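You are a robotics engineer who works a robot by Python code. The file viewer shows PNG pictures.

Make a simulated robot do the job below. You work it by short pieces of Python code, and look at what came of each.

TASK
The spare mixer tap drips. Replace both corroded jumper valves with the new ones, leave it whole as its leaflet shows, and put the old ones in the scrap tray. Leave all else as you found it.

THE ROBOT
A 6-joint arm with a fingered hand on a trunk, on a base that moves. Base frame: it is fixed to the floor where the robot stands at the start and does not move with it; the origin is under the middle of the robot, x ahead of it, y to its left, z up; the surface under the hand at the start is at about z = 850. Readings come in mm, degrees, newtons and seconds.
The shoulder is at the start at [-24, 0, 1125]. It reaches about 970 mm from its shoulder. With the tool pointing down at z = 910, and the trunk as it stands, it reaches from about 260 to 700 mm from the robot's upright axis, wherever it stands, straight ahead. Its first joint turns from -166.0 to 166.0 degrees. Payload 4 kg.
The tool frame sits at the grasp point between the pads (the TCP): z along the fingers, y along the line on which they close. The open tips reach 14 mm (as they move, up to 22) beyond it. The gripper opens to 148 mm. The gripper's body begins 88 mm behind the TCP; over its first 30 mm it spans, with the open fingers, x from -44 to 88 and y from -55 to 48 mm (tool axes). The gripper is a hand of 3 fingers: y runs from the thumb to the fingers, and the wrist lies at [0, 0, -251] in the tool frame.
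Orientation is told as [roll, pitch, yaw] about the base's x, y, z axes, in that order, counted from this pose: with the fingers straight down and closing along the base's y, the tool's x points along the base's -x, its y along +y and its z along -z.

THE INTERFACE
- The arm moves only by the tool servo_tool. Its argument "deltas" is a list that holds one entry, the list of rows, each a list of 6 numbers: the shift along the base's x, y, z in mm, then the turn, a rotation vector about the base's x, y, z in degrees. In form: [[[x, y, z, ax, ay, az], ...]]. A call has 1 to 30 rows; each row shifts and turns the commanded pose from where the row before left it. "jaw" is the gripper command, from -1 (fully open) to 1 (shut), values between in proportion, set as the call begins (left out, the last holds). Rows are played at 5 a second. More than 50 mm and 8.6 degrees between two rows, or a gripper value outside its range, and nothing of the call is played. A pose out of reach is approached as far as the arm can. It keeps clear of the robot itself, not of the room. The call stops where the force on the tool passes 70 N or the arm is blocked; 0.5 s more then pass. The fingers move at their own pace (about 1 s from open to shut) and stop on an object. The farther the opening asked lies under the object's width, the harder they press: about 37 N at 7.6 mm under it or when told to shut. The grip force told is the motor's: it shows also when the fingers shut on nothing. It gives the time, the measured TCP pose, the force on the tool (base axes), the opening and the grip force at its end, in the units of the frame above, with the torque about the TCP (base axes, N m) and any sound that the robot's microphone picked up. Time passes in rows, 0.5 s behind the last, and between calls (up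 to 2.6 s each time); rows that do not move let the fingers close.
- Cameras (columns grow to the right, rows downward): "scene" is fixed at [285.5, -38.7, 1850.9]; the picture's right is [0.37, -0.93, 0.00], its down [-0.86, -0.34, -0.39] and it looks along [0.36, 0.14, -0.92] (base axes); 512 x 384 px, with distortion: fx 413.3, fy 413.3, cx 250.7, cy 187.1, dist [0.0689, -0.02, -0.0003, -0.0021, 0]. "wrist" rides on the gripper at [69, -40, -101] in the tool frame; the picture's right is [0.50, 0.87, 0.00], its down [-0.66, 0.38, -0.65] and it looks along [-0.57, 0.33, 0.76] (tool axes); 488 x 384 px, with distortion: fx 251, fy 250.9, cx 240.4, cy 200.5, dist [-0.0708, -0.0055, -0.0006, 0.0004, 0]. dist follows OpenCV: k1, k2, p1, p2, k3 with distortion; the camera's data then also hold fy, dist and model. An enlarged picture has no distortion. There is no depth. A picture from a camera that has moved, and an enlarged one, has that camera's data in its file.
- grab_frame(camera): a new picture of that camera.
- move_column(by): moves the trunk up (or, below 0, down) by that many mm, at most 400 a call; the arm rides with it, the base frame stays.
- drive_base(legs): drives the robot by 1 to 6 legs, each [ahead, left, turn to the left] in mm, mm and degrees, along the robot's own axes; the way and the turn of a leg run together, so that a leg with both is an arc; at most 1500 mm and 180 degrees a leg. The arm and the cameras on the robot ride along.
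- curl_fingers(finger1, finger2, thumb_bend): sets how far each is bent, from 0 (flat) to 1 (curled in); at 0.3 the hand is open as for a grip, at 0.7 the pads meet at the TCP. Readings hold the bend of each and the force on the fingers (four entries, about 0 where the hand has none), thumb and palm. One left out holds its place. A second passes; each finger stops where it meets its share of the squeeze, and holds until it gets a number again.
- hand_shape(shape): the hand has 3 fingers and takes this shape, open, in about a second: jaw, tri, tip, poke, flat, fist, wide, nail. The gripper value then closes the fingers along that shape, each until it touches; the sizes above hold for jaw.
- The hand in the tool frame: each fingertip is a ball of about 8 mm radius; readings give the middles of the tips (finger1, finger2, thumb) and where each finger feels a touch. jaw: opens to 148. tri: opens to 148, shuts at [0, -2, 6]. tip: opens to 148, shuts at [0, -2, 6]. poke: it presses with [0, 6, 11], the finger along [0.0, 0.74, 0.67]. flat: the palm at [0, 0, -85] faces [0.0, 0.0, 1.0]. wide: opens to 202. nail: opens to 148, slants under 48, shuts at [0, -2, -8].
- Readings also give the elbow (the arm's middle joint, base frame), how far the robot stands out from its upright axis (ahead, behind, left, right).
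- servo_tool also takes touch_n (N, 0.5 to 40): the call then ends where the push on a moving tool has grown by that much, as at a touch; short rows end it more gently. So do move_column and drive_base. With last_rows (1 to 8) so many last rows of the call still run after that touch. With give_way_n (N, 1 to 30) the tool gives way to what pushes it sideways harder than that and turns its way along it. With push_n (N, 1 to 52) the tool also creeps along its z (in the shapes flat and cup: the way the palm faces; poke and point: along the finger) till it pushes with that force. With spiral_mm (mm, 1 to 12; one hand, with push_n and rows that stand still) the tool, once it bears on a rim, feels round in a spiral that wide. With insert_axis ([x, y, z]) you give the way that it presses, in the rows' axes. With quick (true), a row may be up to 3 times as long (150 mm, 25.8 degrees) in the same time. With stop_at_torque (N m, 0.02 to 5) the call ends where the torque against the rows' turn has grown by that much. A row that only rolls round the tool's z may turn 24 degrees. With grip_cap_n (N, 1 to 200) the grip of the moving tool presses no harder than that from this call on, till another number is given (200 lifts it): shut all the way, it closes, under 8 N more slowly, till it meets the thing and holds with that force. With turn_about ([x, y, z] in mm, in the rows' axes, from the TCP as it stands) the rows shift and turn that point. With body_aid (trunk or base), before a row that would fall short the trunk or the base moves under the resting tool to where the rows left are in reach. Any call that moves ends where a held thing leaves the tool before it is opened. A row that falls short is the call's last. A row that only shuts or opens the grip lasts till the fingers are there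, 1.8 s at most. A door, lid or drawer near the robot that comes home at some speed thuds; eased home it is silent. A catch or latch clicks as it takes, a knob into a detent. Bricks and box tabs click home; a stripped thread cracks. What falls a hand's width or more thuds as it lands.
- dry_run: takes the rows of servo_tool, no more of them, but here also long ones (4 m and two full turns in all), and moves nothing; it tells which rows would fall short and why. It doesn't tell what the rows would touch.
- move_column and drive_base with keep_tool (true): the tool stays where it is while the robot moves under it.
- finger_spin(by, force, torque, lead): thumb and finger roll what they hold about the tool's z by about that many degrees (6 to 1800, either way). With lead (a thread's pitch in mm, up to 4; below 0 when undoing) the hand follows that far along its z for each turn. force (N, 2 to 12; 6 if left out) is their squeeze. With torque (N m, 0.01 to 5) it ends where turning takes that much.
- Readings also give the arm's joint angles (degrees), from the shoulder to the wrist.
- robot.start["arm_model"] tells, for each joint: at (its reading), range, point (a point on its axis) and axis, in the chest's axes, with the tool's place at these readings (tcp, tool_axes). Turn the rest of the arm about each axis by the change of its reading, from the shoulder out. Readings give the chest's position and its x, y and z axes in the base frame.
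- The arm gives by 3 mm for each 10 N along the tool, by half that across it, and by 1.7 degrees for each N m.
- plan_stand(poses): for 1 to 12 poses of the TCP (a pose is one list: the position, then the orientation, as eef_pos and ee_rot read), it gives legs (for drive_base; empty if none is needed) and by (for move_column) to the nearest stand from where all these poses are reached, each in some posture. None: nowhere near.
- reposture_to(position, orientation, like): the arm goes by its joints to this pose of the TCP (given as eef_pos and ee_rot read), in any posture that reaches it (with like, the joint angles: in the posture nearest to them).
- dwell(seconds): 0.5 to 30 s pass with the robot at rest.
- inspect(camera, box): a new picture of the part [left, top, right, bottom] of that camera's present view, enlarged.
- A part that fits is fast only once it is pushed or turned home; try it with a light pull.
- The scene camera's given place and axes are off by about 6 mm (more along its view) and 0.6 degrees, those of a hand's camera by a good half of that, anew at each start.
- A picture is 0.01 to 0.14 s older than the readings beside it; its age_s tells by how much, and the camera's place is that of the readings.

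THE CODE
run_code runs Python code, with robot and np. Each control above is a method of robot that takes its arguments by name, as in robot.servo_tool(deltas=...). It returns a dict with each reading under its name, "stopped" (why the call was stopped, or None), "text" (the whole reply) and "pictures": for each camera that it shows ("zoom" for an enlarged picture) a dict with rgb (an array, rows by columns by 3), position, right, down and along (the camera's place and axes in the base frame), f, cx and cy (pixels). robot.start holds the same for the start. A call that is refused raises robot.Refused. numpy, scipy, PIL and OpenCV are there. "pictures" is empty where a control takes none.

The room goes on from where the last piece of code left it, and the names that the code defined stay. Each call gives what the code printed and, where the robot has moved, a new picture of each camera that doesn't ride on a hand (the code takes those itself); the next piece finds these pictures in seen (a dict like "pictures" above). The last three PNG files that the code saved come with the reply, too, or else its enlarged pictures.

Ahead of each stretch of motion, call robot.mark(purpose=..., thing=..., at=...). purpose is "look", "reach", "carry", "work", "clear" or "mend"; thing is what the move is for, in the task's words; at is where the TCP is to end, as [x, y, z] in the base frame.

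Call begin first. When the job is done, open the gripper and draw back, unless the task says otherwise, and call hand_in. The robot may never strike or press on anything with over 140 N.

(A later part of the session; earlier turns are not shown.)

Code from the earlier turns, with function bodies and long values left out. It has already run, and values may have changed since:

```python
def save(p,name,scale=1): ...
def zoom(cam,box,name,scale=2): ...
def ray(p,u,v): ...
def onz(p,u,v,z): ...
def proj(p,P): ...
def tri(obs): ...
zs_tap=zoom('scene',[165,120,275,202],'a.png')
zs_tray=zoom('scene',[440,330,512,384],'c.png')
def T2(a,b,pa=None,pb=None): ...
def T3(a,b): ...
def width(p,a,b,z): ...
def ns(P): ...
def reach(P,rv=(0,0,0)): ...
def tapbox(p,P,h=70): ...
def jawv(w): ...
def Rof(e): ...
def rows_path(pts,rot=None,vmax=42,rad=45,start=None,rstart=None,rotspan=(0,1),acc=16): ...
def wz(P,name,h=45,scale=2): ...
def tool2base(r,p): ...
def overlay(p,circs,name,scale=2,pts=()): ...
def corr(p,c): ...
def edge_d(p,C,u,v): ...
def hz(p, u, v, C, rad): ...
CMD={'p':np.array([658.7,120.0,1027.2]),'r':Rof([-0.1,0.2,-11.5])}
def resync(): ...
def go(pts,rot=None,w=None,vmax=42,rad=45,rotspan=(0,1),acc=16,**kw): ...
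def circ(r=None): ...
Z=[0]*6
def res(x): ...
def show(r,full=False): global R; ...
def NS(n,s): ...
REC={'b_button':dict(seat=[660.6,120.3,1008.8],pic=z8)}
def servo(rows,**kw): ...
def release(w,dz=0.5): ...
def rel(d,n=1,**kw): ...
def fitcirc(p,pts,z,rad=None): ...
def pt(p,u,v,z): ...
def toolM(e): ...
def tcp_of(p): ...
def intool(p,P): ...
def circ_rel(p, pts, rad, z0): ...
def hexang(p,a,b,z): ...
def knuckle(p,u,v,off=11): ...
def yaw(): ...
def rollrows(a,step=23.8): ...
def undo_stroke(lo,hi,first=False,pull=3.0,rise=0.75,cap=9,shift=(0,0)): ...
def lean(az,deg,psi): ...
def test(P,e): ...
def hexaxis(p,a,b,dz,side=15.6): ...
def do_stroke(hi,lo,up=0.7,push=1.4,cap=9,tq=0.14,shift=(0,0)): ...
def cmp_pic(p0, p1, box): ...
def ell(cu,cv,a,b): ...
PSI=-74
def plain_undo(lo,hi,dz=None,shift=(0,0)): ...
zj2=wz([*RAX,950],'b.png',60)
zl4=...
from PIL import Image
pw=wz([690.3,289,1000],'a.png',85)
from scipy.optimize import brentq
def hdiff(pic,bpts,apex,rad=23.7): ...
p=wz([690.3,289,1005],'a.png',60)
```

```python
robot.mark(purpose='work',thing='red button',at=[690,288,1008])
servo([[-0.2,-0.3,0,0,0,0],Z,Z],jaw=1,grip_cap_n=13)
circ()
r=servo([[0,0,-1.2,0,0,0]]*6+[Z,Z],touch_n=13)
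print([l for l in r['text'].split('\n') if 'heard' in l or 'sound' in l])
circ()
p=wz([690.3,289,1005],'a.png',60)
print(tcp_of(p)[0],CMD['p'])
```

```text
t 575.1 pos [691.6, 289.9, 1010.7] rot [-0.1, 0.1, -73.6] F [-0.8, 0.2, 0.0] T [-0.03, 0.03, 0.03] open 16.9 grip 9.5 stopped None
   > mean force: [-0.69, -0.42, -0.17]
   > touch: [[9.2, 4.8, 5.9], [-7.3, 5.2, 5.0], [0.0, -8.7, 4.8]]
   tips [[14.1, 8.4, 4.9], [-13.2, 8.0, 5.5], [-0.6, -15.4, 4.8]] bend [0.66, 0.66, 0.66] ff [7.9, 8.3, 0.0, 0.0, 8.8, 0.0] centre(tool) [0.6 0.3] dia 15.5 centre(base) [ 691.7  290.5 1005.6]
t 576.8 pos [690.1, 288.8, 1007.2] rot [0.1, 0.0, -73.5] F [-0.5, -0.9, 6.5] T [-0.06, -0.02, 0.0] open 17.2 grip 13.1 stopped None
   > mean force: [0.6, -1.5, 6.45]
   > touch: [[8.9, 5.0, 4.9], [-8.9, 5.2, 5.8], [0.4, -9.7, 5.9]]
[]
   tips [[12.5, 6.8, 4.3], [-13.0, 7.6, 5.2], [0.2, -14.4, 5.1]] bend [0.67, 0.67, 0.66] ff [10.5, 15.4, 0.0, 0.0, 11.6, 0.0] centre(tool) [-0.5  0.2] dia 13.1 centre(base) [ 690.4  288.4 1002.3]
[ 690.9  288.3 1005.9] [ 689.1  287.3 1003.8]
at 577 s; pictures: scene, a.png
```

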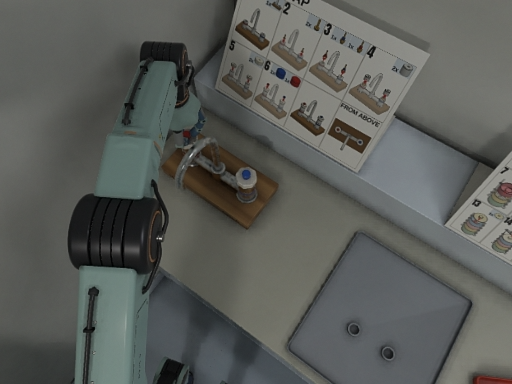

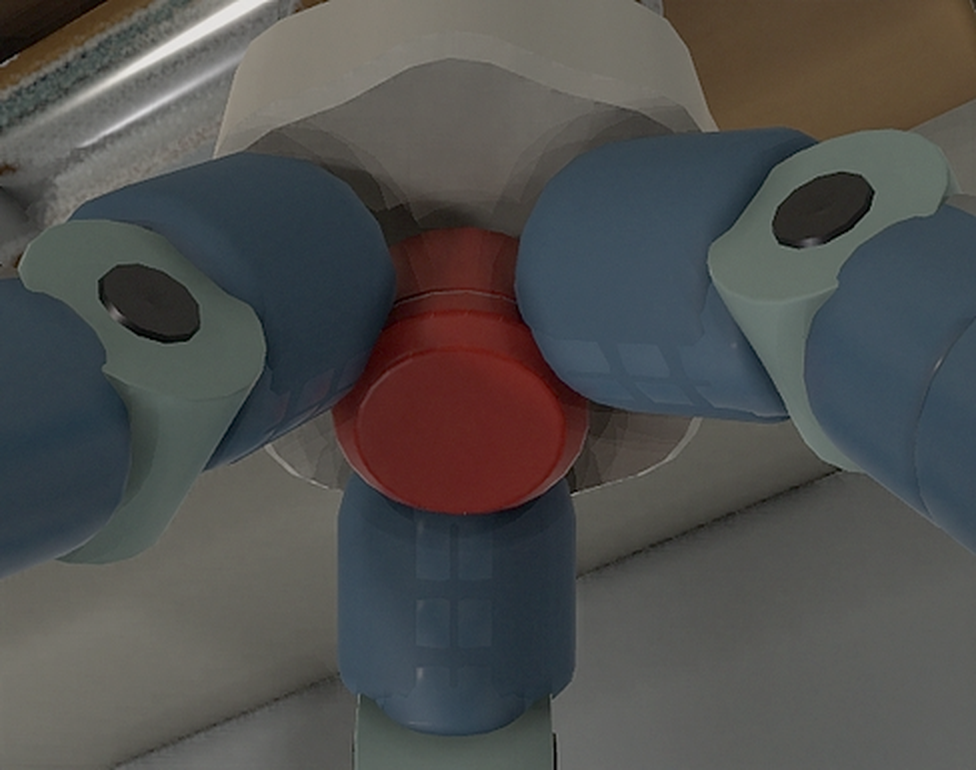

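```python
print('red',hdiff(p,[(357,430),(460,349),(564,430),(460,511),(387,373),(533,373),(387,487),(533,487)],(457,59)))
r=servo([[0,0,-1.0,0,0,0]]*4+[Z,Z],touch_n=9,jaw=1,grip_cap_n=15)
print([l for l in r['text'].split('\n') if 'heard' in l or 'sound' in l])
circ()
p=wz([690.3,289,1005],'a.png',60)
print(tcp_of(p)[0],CMD['p'])
```

```text
red (array([-0. ,  0.9,  4.8]), array([ 690.9,  289.3, 1010.7]), np.float64(0.08252952221823406), np.float64(15.900392294862513))
t 578.2 pos [690.0, 288.5, 1006.9] rot [0.2, 0.0, -73.5] F [1.0, -0.7, 14.7] T [-0.13, 0.02, -0.03] open 17.2 grip 15.0 stopped None
   > mean force: [0.64, 0.18, 14.19]
   > touch: [[9.0, 5.3, 3.7], [-9.0, 4.3, 7.1], [-0.5, -11.5, 7.5]]
[]
   tips [[12.5, 6.8, 4.3], [-13.0, 7.4, 5.0], [0.2, -14.4, 5.1]] bend [0.67, 0.67, 0.66] ff [12.6, 21.1, 0.0, 0.0, 18.4, 0.0] centre(tool) [-0.4  0.1] dia 13.1 centre(base) [ 690.3  288.1 1002.1]
[ 690.8  288.1 1005.6] [689.1 287.3 999.8]
at 578 s; pictures: scene, a.png
```

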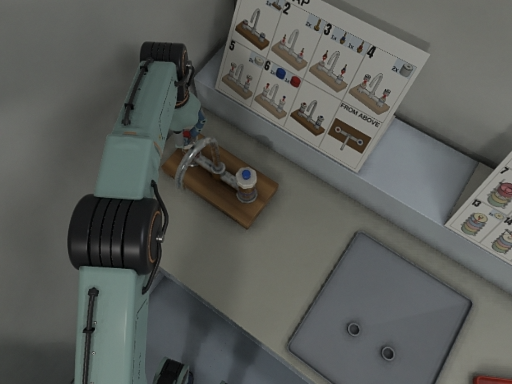

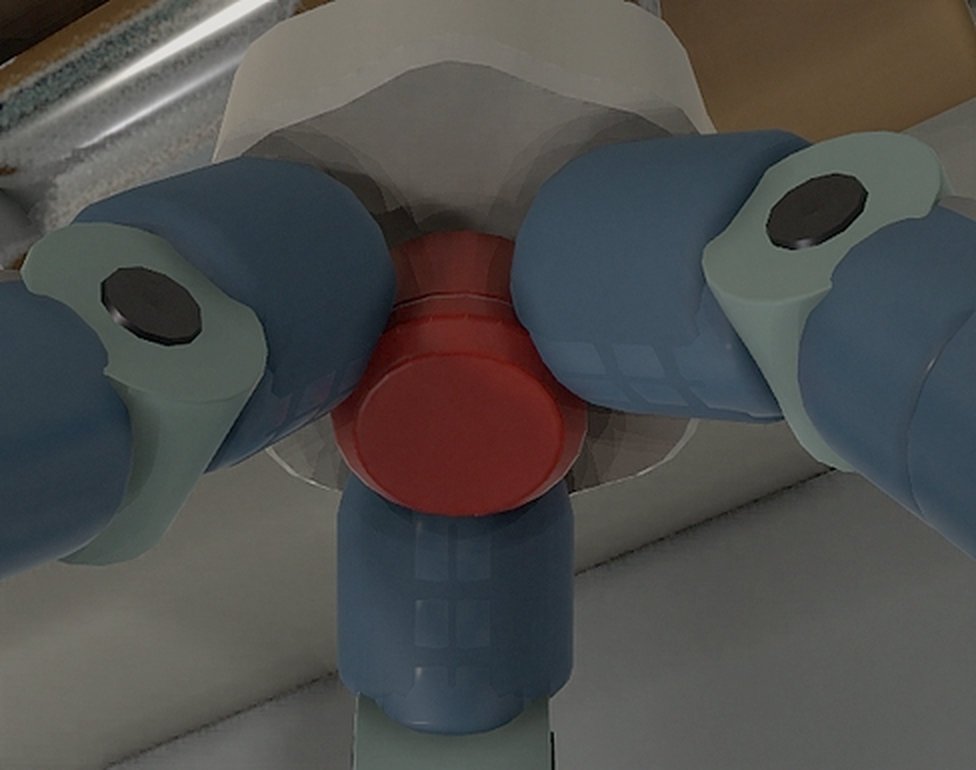

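```python
def gap(pic,bpts,apex,edge,rad=23.7,rb=10):
    d,c,e=circ_rel(pic,bpts,8.1,1009)
    za=brentq(lambda z: np.linalg.norm(pt(pic,*apex,z)[:2]-c[:2])-rad,975,1010)
    zb=brentq(lambda z: np.linalg.norm(pt(pic,*edge,z)[:2]-c[:2])-rb,975,1005)
    return np.round([d[2],c[2],za,zb,c[2]-za,c[2]-zb,zb-za],2)
print('red now',gap(p,[(356,433),(459,353),(563,433),(459,514),(386,376),(532,376),(386,490),(532,490)],(455,62),(458,230)))
print('blue first',gap(REC['b_button']['pic'],[(353,441),(453,362),(554,441),(453,520),(382,385),(524,385),(382,497),(524,497)],(486,87),(456,246)))
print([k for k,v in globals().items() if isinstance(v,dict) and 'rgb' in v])
Image.fromarray(REC['r_handle']['pic']['rgb'].astype(np.uint8)).resize((976,768)).save('b.png')
Image.fromarray(REC['b_handle']['pic']['rgb'].astype(np.uint8)).resize((976,768)).save('c.png')
```

```text
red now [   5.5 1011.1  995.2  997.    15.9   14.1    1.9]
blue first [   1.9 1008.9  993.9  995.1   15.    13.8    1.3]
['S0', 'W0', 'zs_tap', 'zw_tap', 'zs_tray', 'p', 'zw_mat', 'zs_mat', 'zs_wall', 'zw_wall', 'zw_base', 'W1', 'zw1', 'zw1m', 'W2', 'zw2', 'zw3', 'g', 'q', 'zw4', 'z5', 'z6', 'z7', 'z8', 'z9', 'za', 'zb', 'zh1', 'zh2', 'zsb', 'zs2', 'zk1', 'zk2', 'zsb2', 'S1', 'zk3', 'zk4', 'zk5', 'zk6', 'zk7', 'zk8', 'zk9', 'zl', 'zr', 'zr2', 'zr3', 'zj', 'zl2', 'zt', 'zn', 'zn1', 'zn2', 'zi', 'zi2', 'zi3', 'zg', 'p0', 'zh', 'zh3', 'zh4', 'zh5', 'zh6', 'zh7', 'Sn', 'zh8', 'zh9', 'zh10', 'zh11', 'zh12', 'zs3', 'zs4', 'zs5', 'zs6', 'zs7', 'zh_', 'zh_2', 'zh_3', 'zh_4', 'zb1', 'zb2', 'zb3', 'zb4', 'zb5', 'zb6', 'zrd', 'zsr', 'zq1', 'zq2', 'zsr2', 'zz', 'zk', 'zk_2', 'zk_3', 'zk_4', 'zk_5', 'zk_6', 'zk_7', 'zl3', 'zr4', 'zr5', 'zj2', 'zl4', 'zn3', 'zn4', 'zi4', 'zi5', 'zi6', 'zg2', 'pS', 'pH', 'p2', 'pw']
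at 578 s; pictures: b.png, c.png
```

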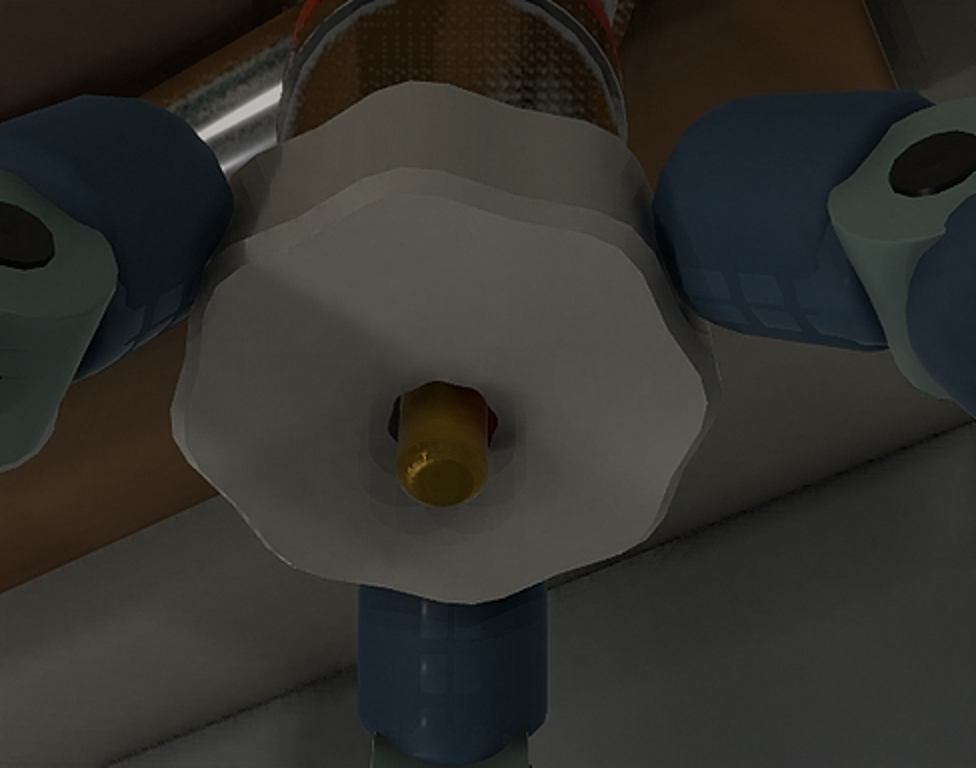

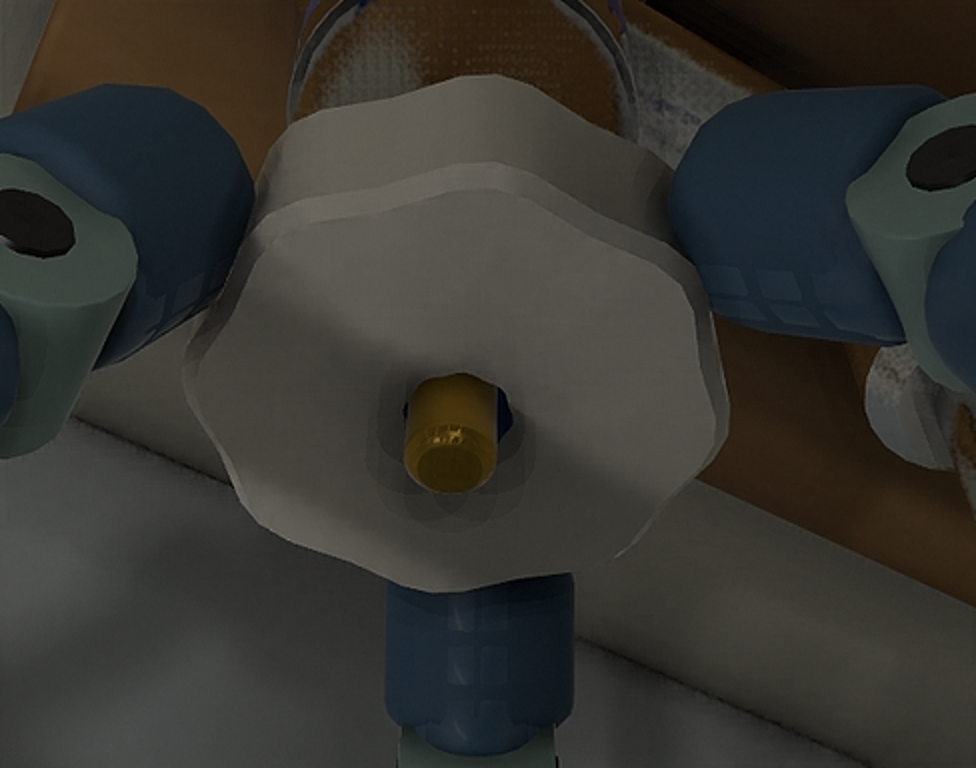

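```python
robot.mark(purpose='mend',thing='red button',at=[690,288,1029])
servo([[0,0,7,0,0,0],[0,0,11,0,0,0],[0,0,11,0,0,0]],jaw=jawv(28))
pa=wz([690.3,289,1008],'b.png',60)
servo([Z],jaw=1,grip_cap_n=15)
circ()
p=wz([690.3,289,1015],'a.png',60)
print(tcp_of(p)[0],CMD['p'])
```

```text
t 579.3 pos [689.4, 288.7, 1026.4] rot [0.0, 0.1, -73.6] F [-0.1, 0.4, 0.6] T [-0.03, 0.06, 0.0] open 27.0 grip 0.0 stopped None
t 581.0 pos [689.5, 288.7, 1026.4] rot [0.0, 0.1, -73.6] F [-0.1, 0.0, -0.2] T [0.01, 0.0, -0.01] open 0.0 grip 15.1 stopped None
   > mean force: [-0.05, 0.04, 0.17]
   tips [[5.3, 3.3, 5.7], [-5.0, 2.6, 5.5], [-0.8, -6.8, 6.1]] bend [0.7, 0.7, 0.7] ff [0.1, 0.0, 0.1, 0.1, 0.0, 0.0] centre(tool) [ 0.4 -0.6] dia -3.4 centre(base) [ 688.8  288.9 1020.6]
[ 688.9  287.2 1025.9] [ 689.1  287.3 1028.8]
at 581 s; pictures: scene, b.png, a.png
```

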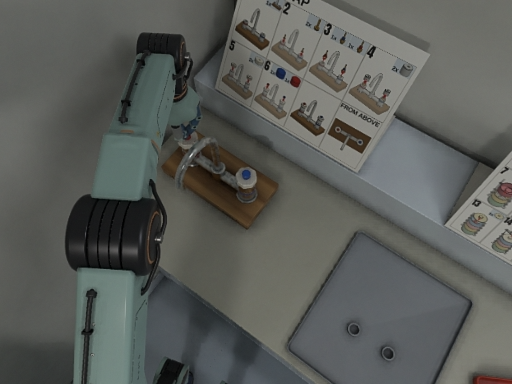

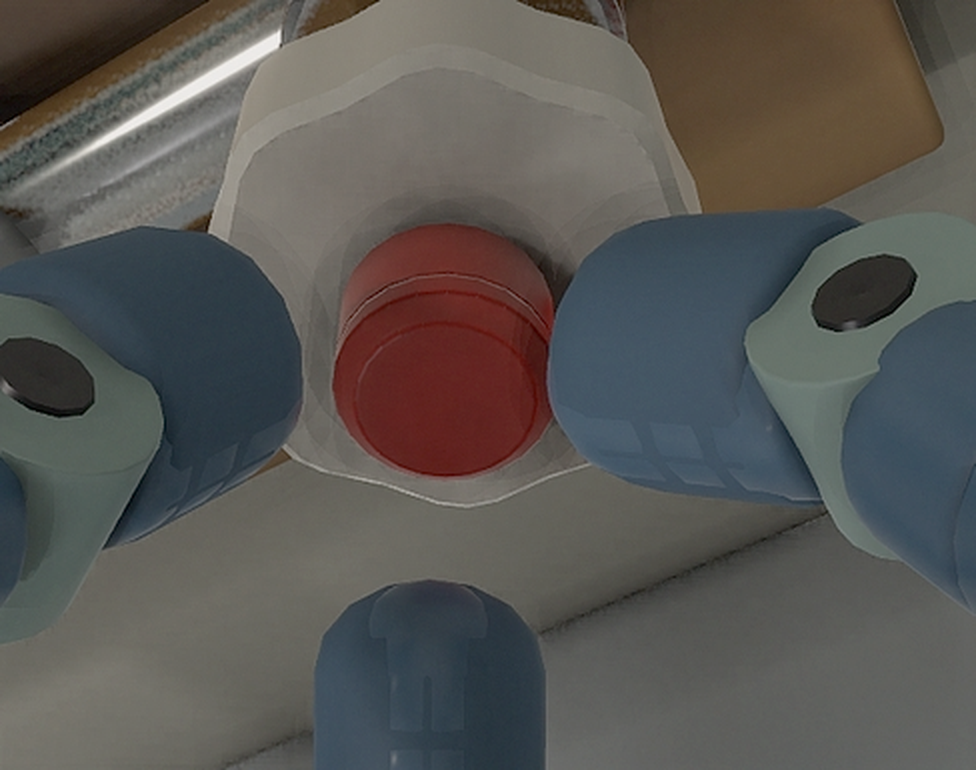

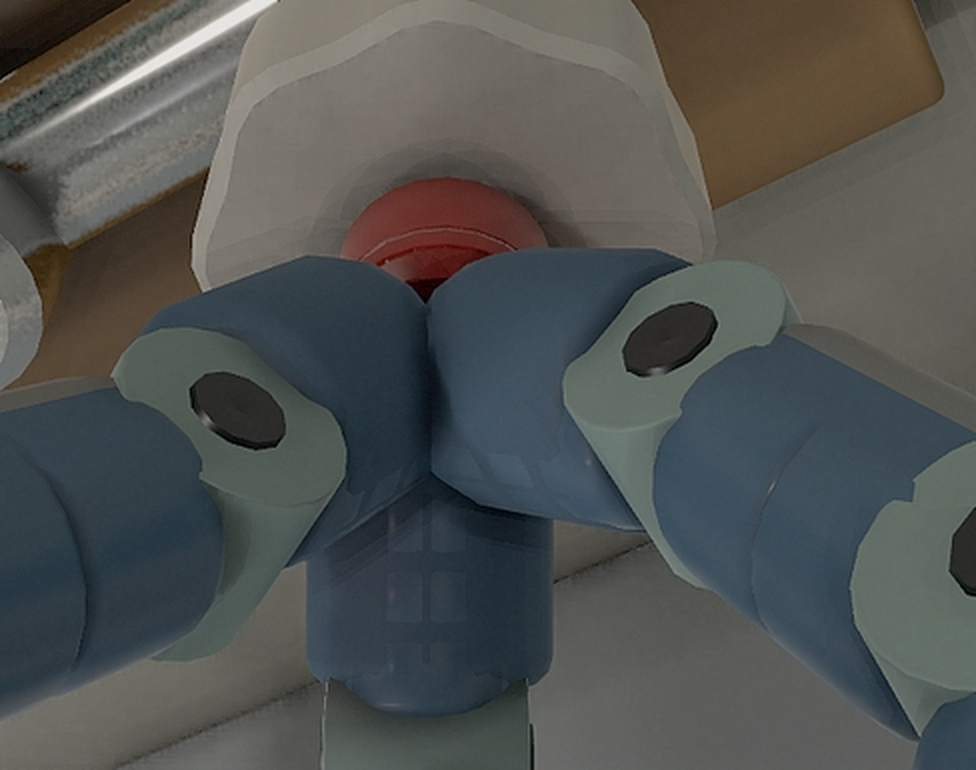

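```python
print('red free',gap(pa,[(355,398),(446,322),(537,398),(446,474),(382,344),(510,344),(382,452),(510,452)],(445,67),(446,224)))
robot.mark(purpose='work',thing='red button',at=[690,288,1022])
r=servo([[1.0,0.7,-3,0,0,0],[0,0,-2,0,0,0]]+[[0,0,-1.3,0,0,0]]*9+[Z,Z],touch_n=18)
print([l for l in r['text'].split('\n') if 'heard' in l or 'sound' in l])
circ()
p=wz([690.3,289,1010],'a.png',60)
print(tcp_of(p)[0],CMD['p'])
```

```text
red free [ -16.7 1009.1  992.5  995.2   16.6   14.     2.6]
t 583.7 pos [692.0, 290.0, 1023.6] rot [0.0, -0.1, -73.5] F [0.7, 0.4, 2.4] T [-0.02, 0.0, 0.0] open 0.0 grip 15.3 stopped stopped in row 11: the force on the tool changed by as much as was asked; the commanded pose now lies on the row's line, as far along as the tool got
   > heard: snap
   > stopped in row 11: the force on the tool changed by as much as was asked; the commanded pose now lies on the row's line, as far along as the tool got
['heard: snap']
   tips [[5.3, 3.3, 5.7], [-5.0, 2.6, 5.5], [-0.8, -6.8, 6.1]] bend [0.71, 0.71, 0.7] ff [0.1, 0.0, 0.0, 0.1, 0.0, 0.0] centre(tool) [ 0.4 -0.6] dia -3.4 centre(base) [ 691.3  290.2 1017.8]
[ 690.   289.5 1021. ] [ 690.1  288.  1023.6]
at 584 s; pictures: scene, a.png
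```

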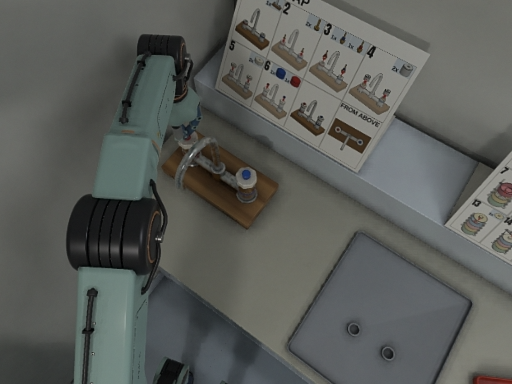

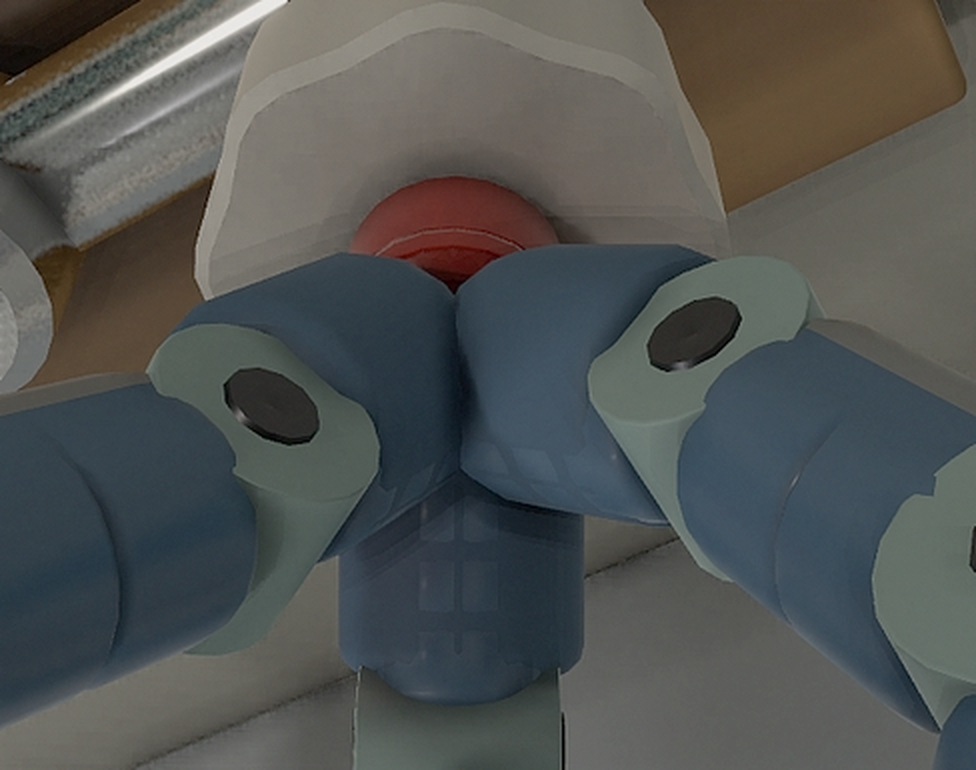

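```python
robot.mark(purpose='work',thing='red button',at=[690,288,1010])
servo([[0,0,1,0,0,0],Z],jaw=jawv(30))
pa=wz([690.3,289,1008],'b.png',60)
print(tcp_of(pa)[0])
circ()
```

```text
t 584.8 pos [691.8, 290.1, 1023.2] rot [-0.1, -0.1, -73.5] F [0.5, -0.2, -0.2] T [0.03, -0.02, 0.0] open 31.5 grip 0.0 stopped None
[ 689.7  289.6 1020.7]
   tips [[19.1, 11.6, 6.3], [-20.3, 11.0, 6.8], [-0.6, -22.9, 5.5]] bend [0.62, 0.62, 0.61] ff [0.1, 0.0, 0.1, 0.0, 0.0, 0.1] centre(tool) [-0.4 -0.1] dia 29.6 centre(base) [ 691.8  289.6 1017. ]
at 585 s; pictures: scene, b.png
```

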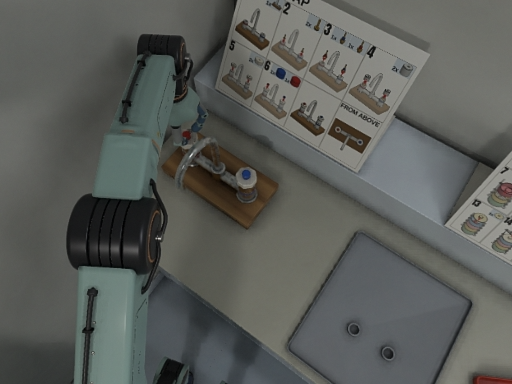

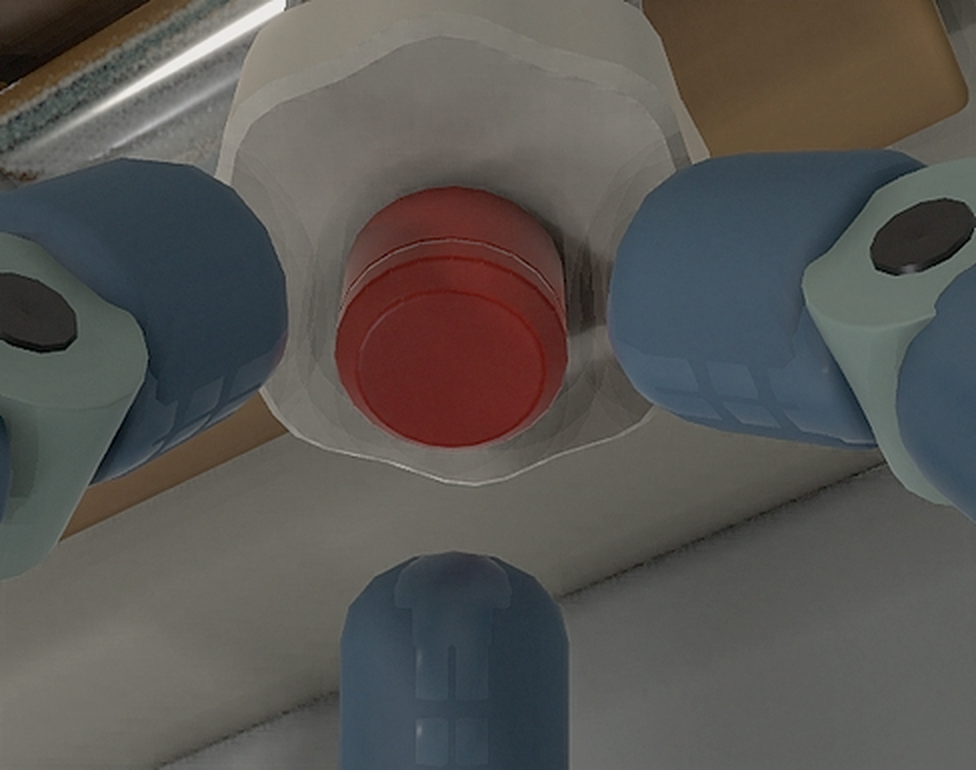

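```python
print('red snapped',gap(pa,[(356,367),(451,290),(546,367),(451,445),(384,313),(518,313),(384,422),(518,422)],(450,36),(451,186)))
servo([[0,-0.2,-6,0,0,0],[0,0,-6,0,0,0],[0,0,-2.6,0,0,0]])
servo([Z,Z,Z],jaw=1,grip_cap_n=9)
circ()
pb0=wz([690.3,289,1005],'b.png',60)
r=servo([[0,0,0.8,0,0,0]]*5+[Z,Z],touch_n=3)
circ()
pb1=wz([690.3,289,1005],'a.png',60)
print(tcp_of(pb0)[0],tcp_of(pb1)[0],CMD['p'])
```

```text
red snapped [ -12.2 1008.5  994.1  994.3   14.4   14.2    0.2]
t 585.7 pos [690.2, 288.6, 1007.7] rot [-0.1, -0.1, -73.8] F [0.6, 0.4, 0.6] T [0.0, 0.02, 0.01] open 31.3 grip 0.1 stopped None
t 587.3 pos [690.4, 289.1, 1007.3] rot [0.0, -0.1, -73.7] F [1.0, 0.5, 0.0] T [0.03, -0.03, 0.03] open 17.7 grip 8.2 stopped None
   > mean force: [0.09, 0.25, 0.29]
   > touch: [[9.6, 5.9, 7.0], [-7.7, 5.2, 5.0], [0.0, -10.4, 5.2]]
   tips [[14.3, 8.1, 5.7], [-13.4, 7.7, 5.0], [0.0, -14.8, 5.4]] bend [0.66, 0.67, 0.65] ff [8.5, 6.7, 0.0, 0.1, 6.1, 0.1] centre(tool) [0.6 0.8] dia 15.2 centre(base) [ 691.   289.8 1001.9]
t 588.5 pos [690.6, 289.1, 1007.4] rot [-0.1, -0.2, -73.7] F [0.6, -0.6, 0.3] T [-0.01, 0.01, 0.03] open 17.9 grip 7.7 stopped stopped in row 3: the force on the tool changed by as much as was asked; the commanded pose now lies on the row's line, as far along as the tool got
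   > touch: [[8.7, 5.5, 6.2], [-8.1, 5.3, 5.9], [0.0, -9.5, 5.1]]
   > stopped in row 3: the force on the tool changed by as much as was asked; the commanded pose now lies on the row's line, as far along as the tool got
   tips [[14.3, 8.1, 5.7], [-13.4, 7.7, 5.0], [-0.6, -16.5, 4.6]] bend [0.66, 0.67, 0.65] ff [6.5, 6.4, 0.1, 0.0, 6.0, 0.1] centre(tool) [ 0.6 -0.4] dia 16.3 centre(base) [ 690.1  289.5 1002.3]
[ 691.4  288.1 1007.4] [ 691.6  288.  1007.6] [ 690.1  287.8 1010. ]
at 588 s; pictures: scene, b.png, a.png
```

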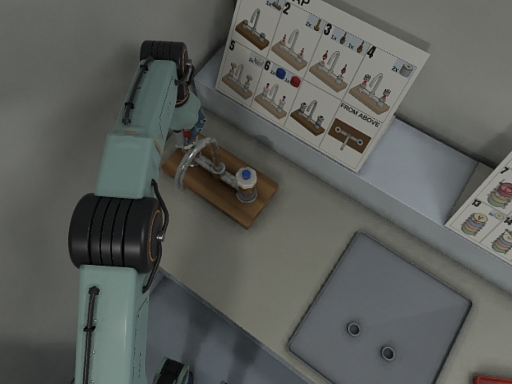

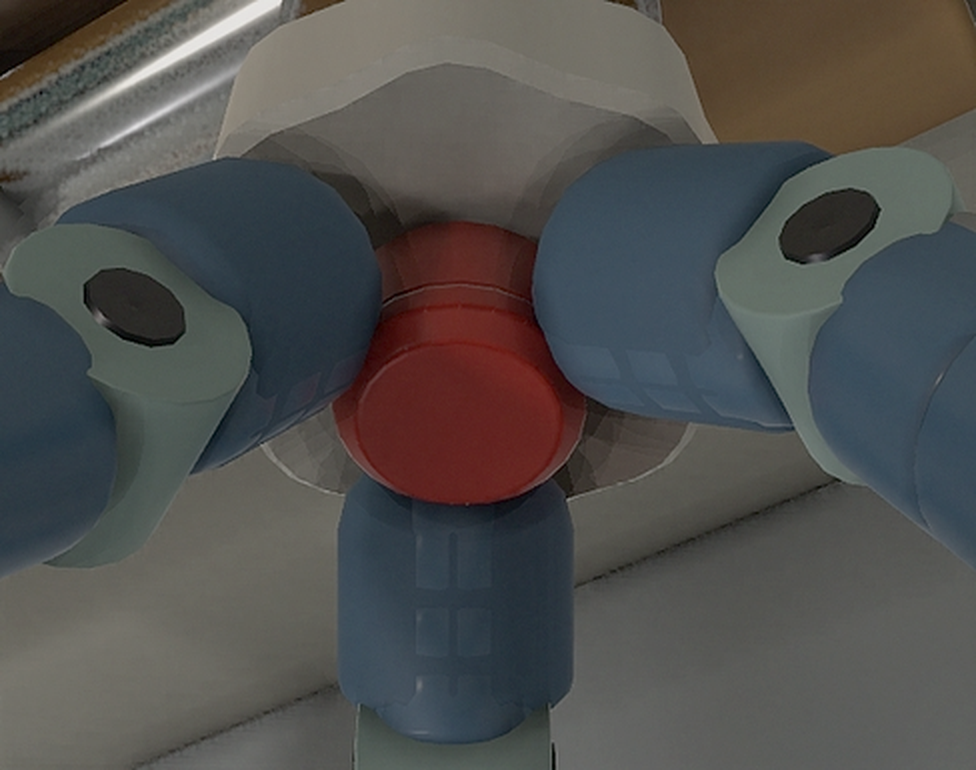

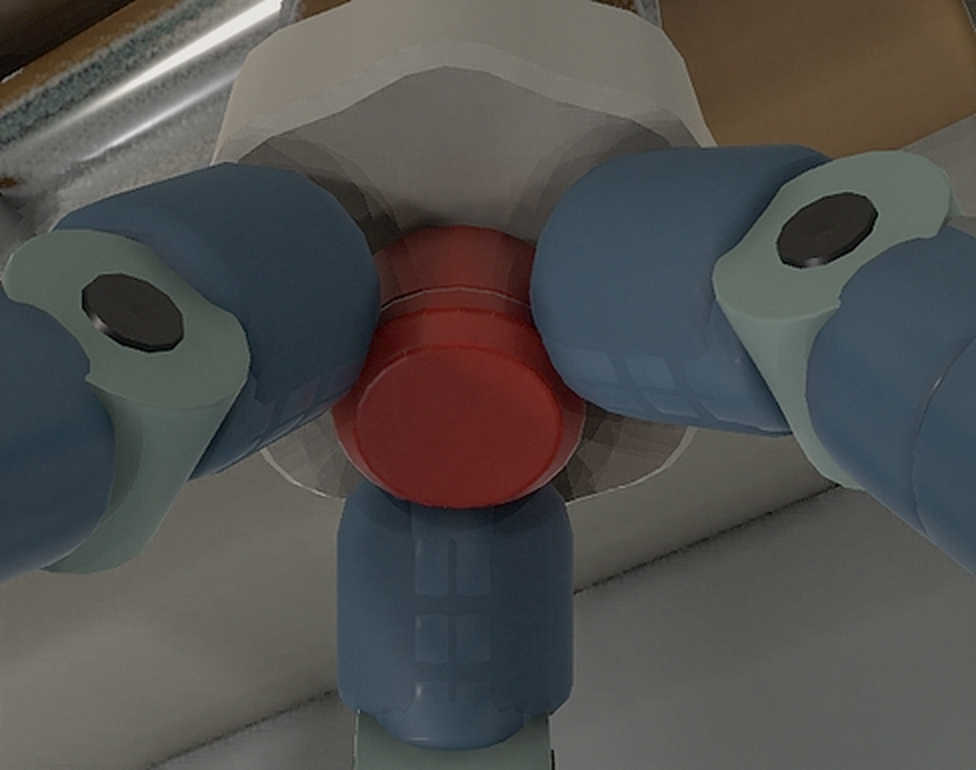

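```python
ps_=robot.grab_frame(camera='scene')['pictures']['scene']
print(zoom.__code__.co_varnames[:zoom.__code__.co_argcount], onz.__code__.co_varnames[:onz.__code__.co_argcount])
for u,v in [(195,106),(170,135),(145,163)]:
    print(ns(np.array(onz(ps_,u,v,850.5))))
print(test([*NS(330,390),1080],[0,0,PSI]))
```

```text
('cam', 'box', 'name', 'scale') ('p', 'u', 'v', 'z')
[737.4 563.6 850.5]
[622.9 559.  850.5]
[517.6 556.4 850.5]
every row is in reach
at 588 s; pictures: scene
```

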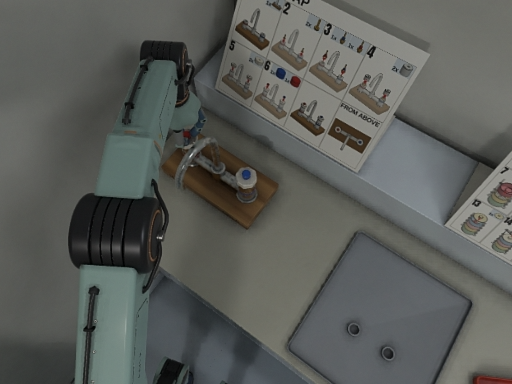

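```python
resync()
E=[*NS(320,370),1085]
robot.mark(purpose='clear',thing='mixer tap',at=[float(x) for x in E])
servo([[0,0,1,0,0,0]],jaw=jawv(44))
pF=wz([690.3,289,1000],'b.png',70)
P0=CMD['p'].copy()
go([[P0[0],P0[1],1065],[*NS(480,456),1080],[*NS(380,435),1085]],w=70,rad=25,vmax=40,acc=14)
go([E],w=148,vmax=30)
sF=robot.grab_frame(camera='scene')['pictures']['scene']
zoom('scene',[140,100,300,240],'a.png',2)
wF=robot.grab_frame(camera='wrist')['pictures']['wrist']
Image.fromarray(wF['rgb'].astype(np.uint8)).resize((976,768)).save('c.png')
```

```text
t 589.6 pos [690.5, 289.3, 1008.9] rot [-0.1, -0.2, -73.7] F [0.1, -0.5, -0.8] T [-0.04, 0.0, 0.05] open 44.7 grip 0.0 stopped None
t 592.0 pos [477.3, 323.8, 1085.5] rot [0.1, -0.2, -73.7] F [0.4, -0.3, -0.4] T [0.03, 0.01, 0.02] open 70.1 grip 0.0 stopped None
t 593.4 pos [403.4, 276.9, 1084.9] rot [0.1, -0.1, -73.7] F [-0.7, 0.0, -0.6] T [-0.03, 0.0, -0.05] open 146.9 grip 0.2 stopped None
at 593 s; pictures: scene, b.png, a.png, c.png
```

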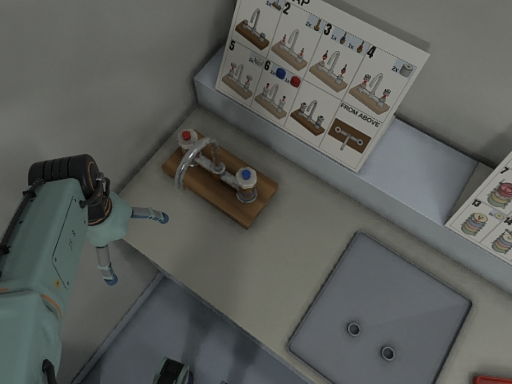

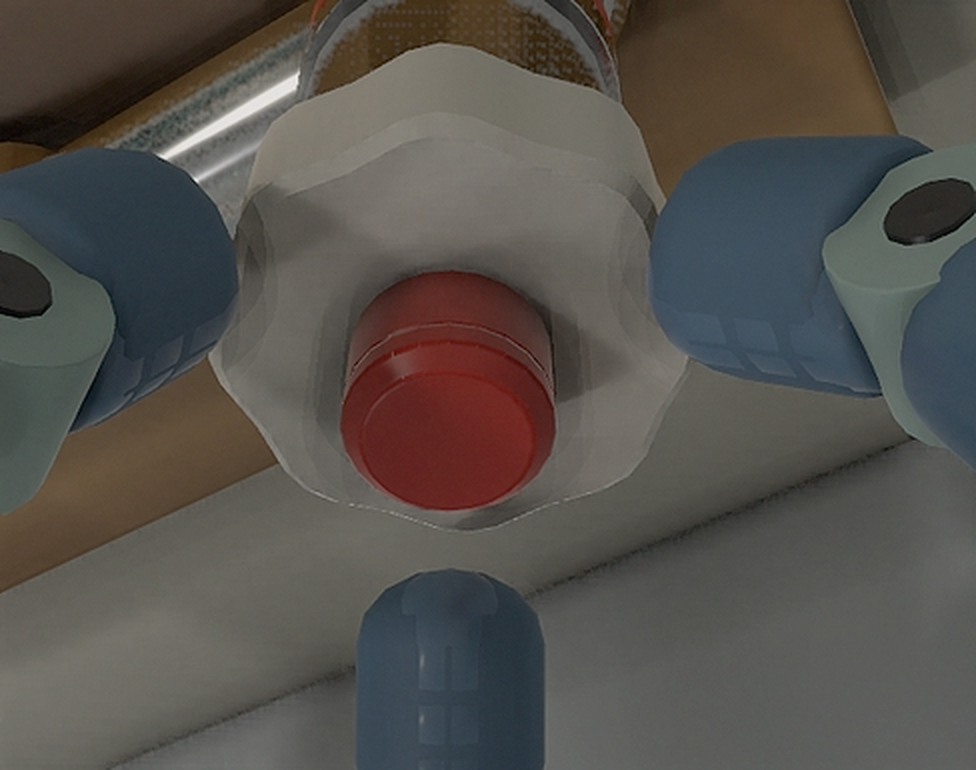

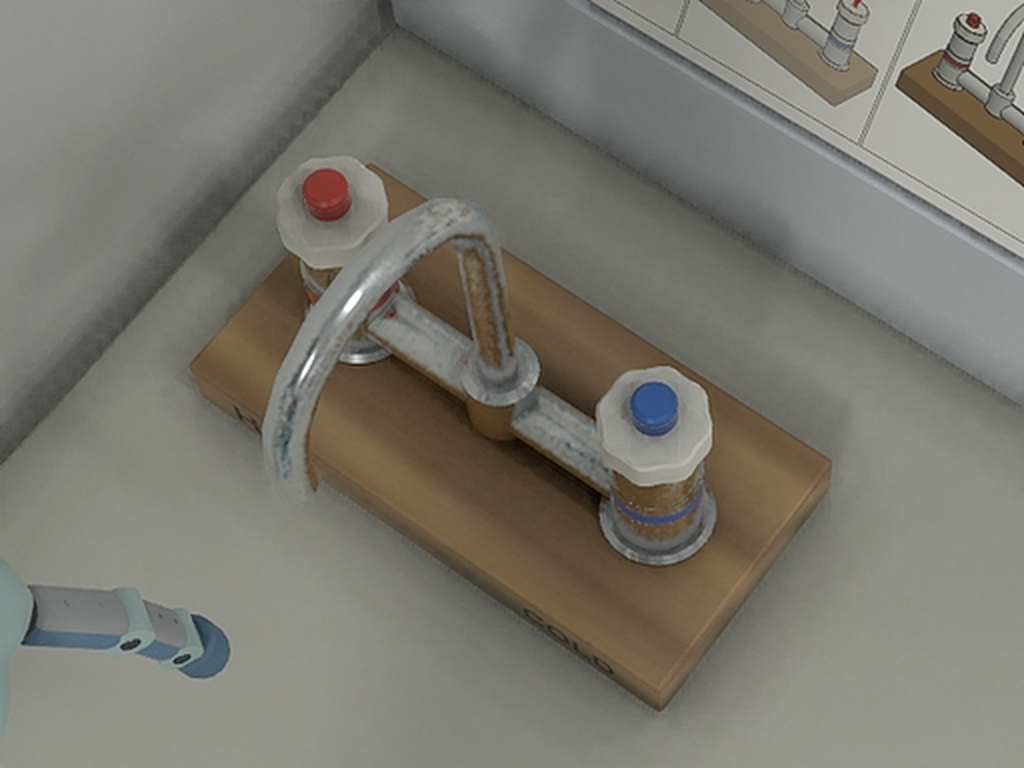

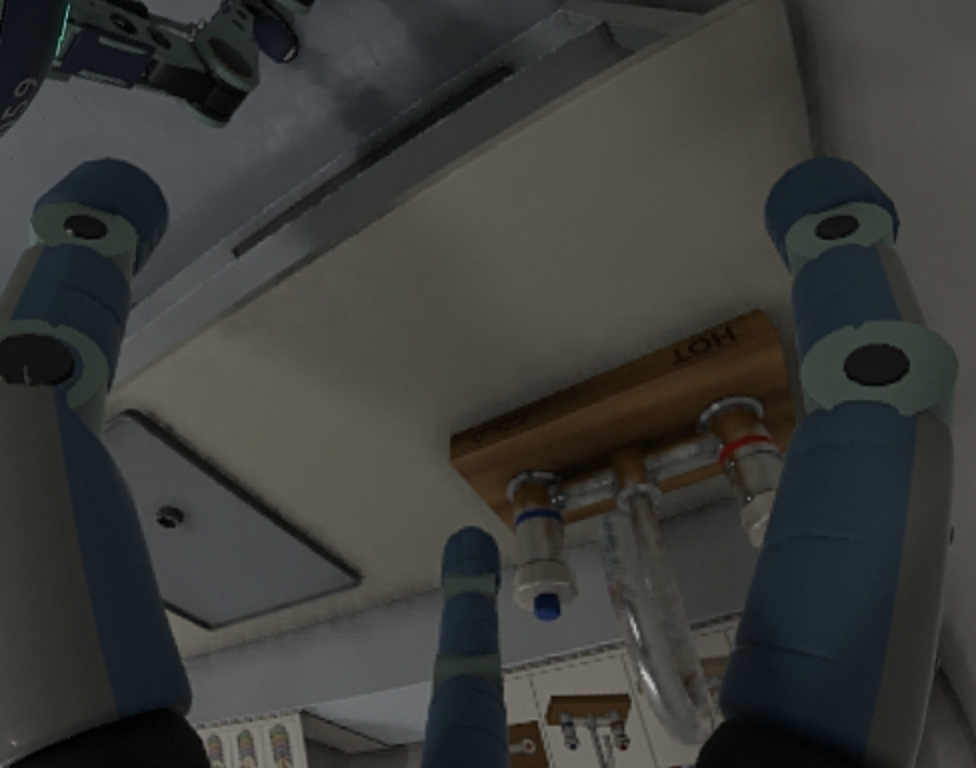

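```python
zoom('scene',[200,0,440,180],'a.png',2)
zoom('scene',[285,214,512,384],'b.png',2)
im=[zs_tap['rgb'],zl4['rgb'],zj2['rgb'],zs_tray['rgb']]
W=[np.array(Image.fromarray(x.astype(np.uint8)).resize((488,384))) for x in im]
Image.fromarray(np.vstack([np.hstack(W[:2]),np.hstack(W[2:])])).save('c.png')
```

```text
at 593 s; pictures: a.png, b.png, c.png
```

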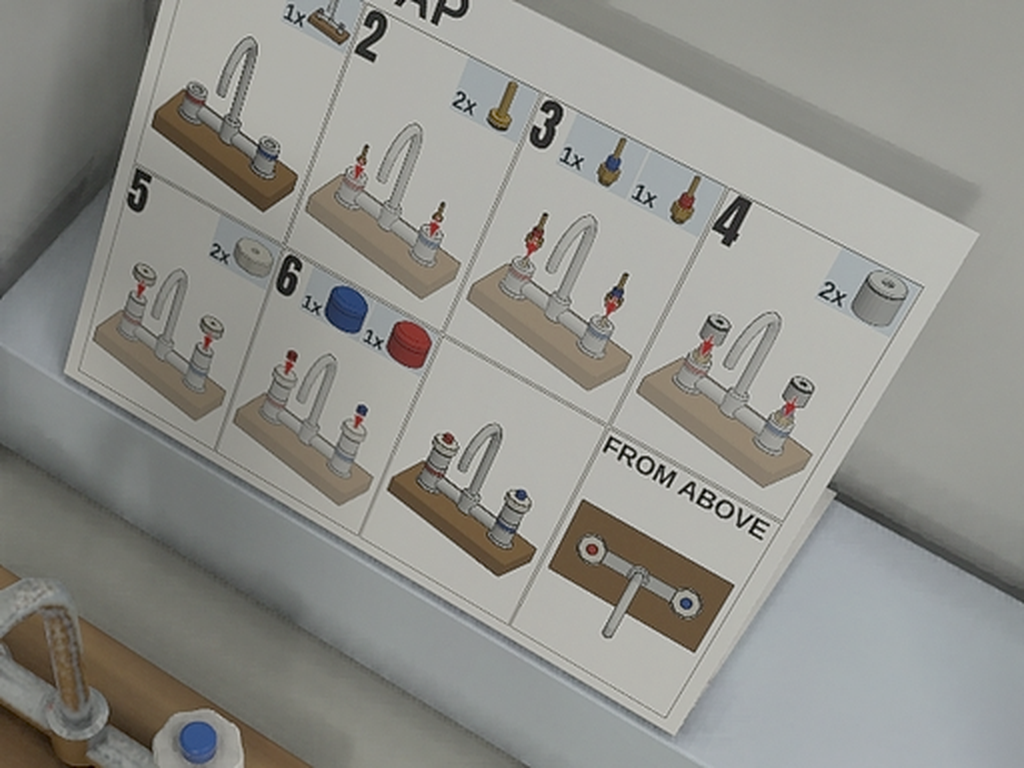

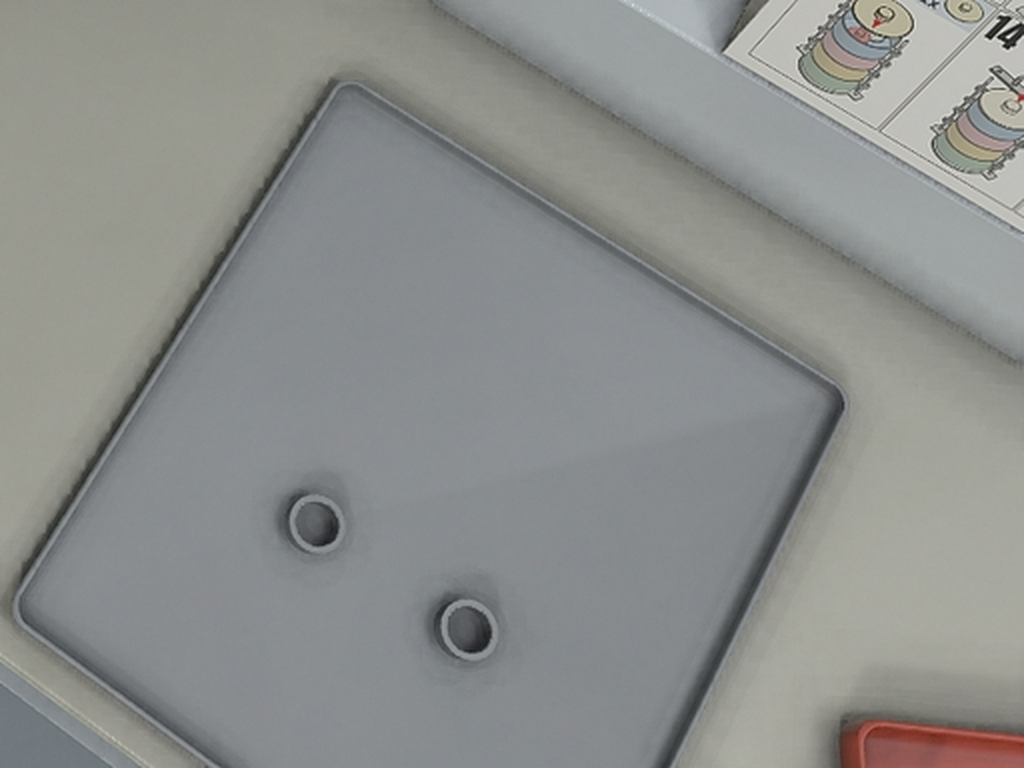

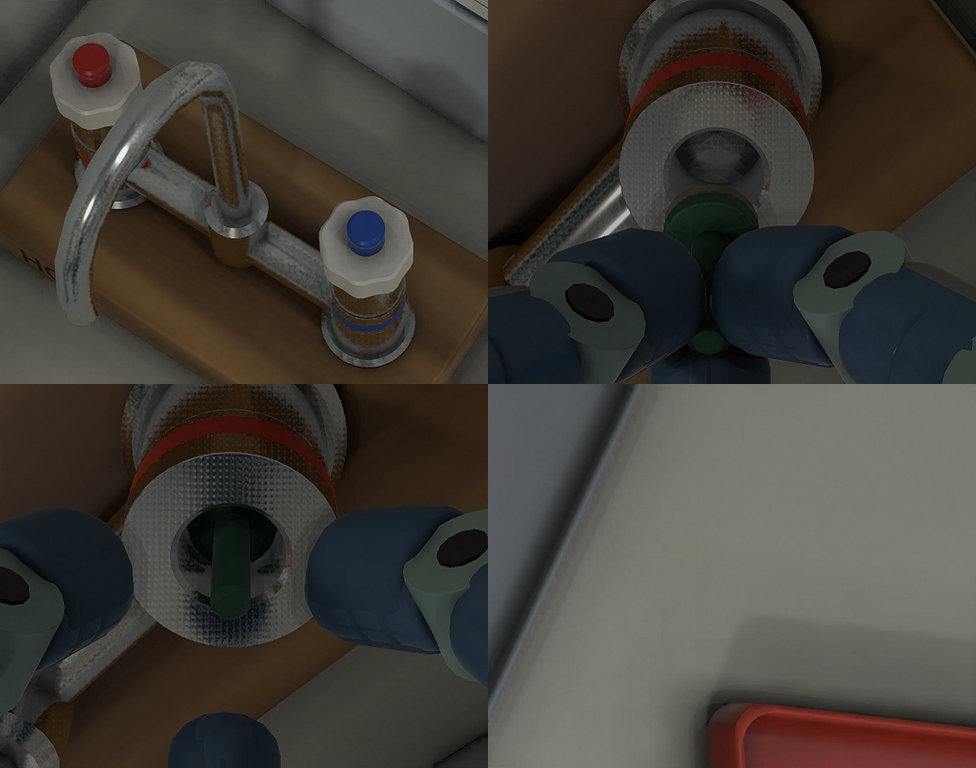

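Request:
hand_in()

```text
Handed in.
```

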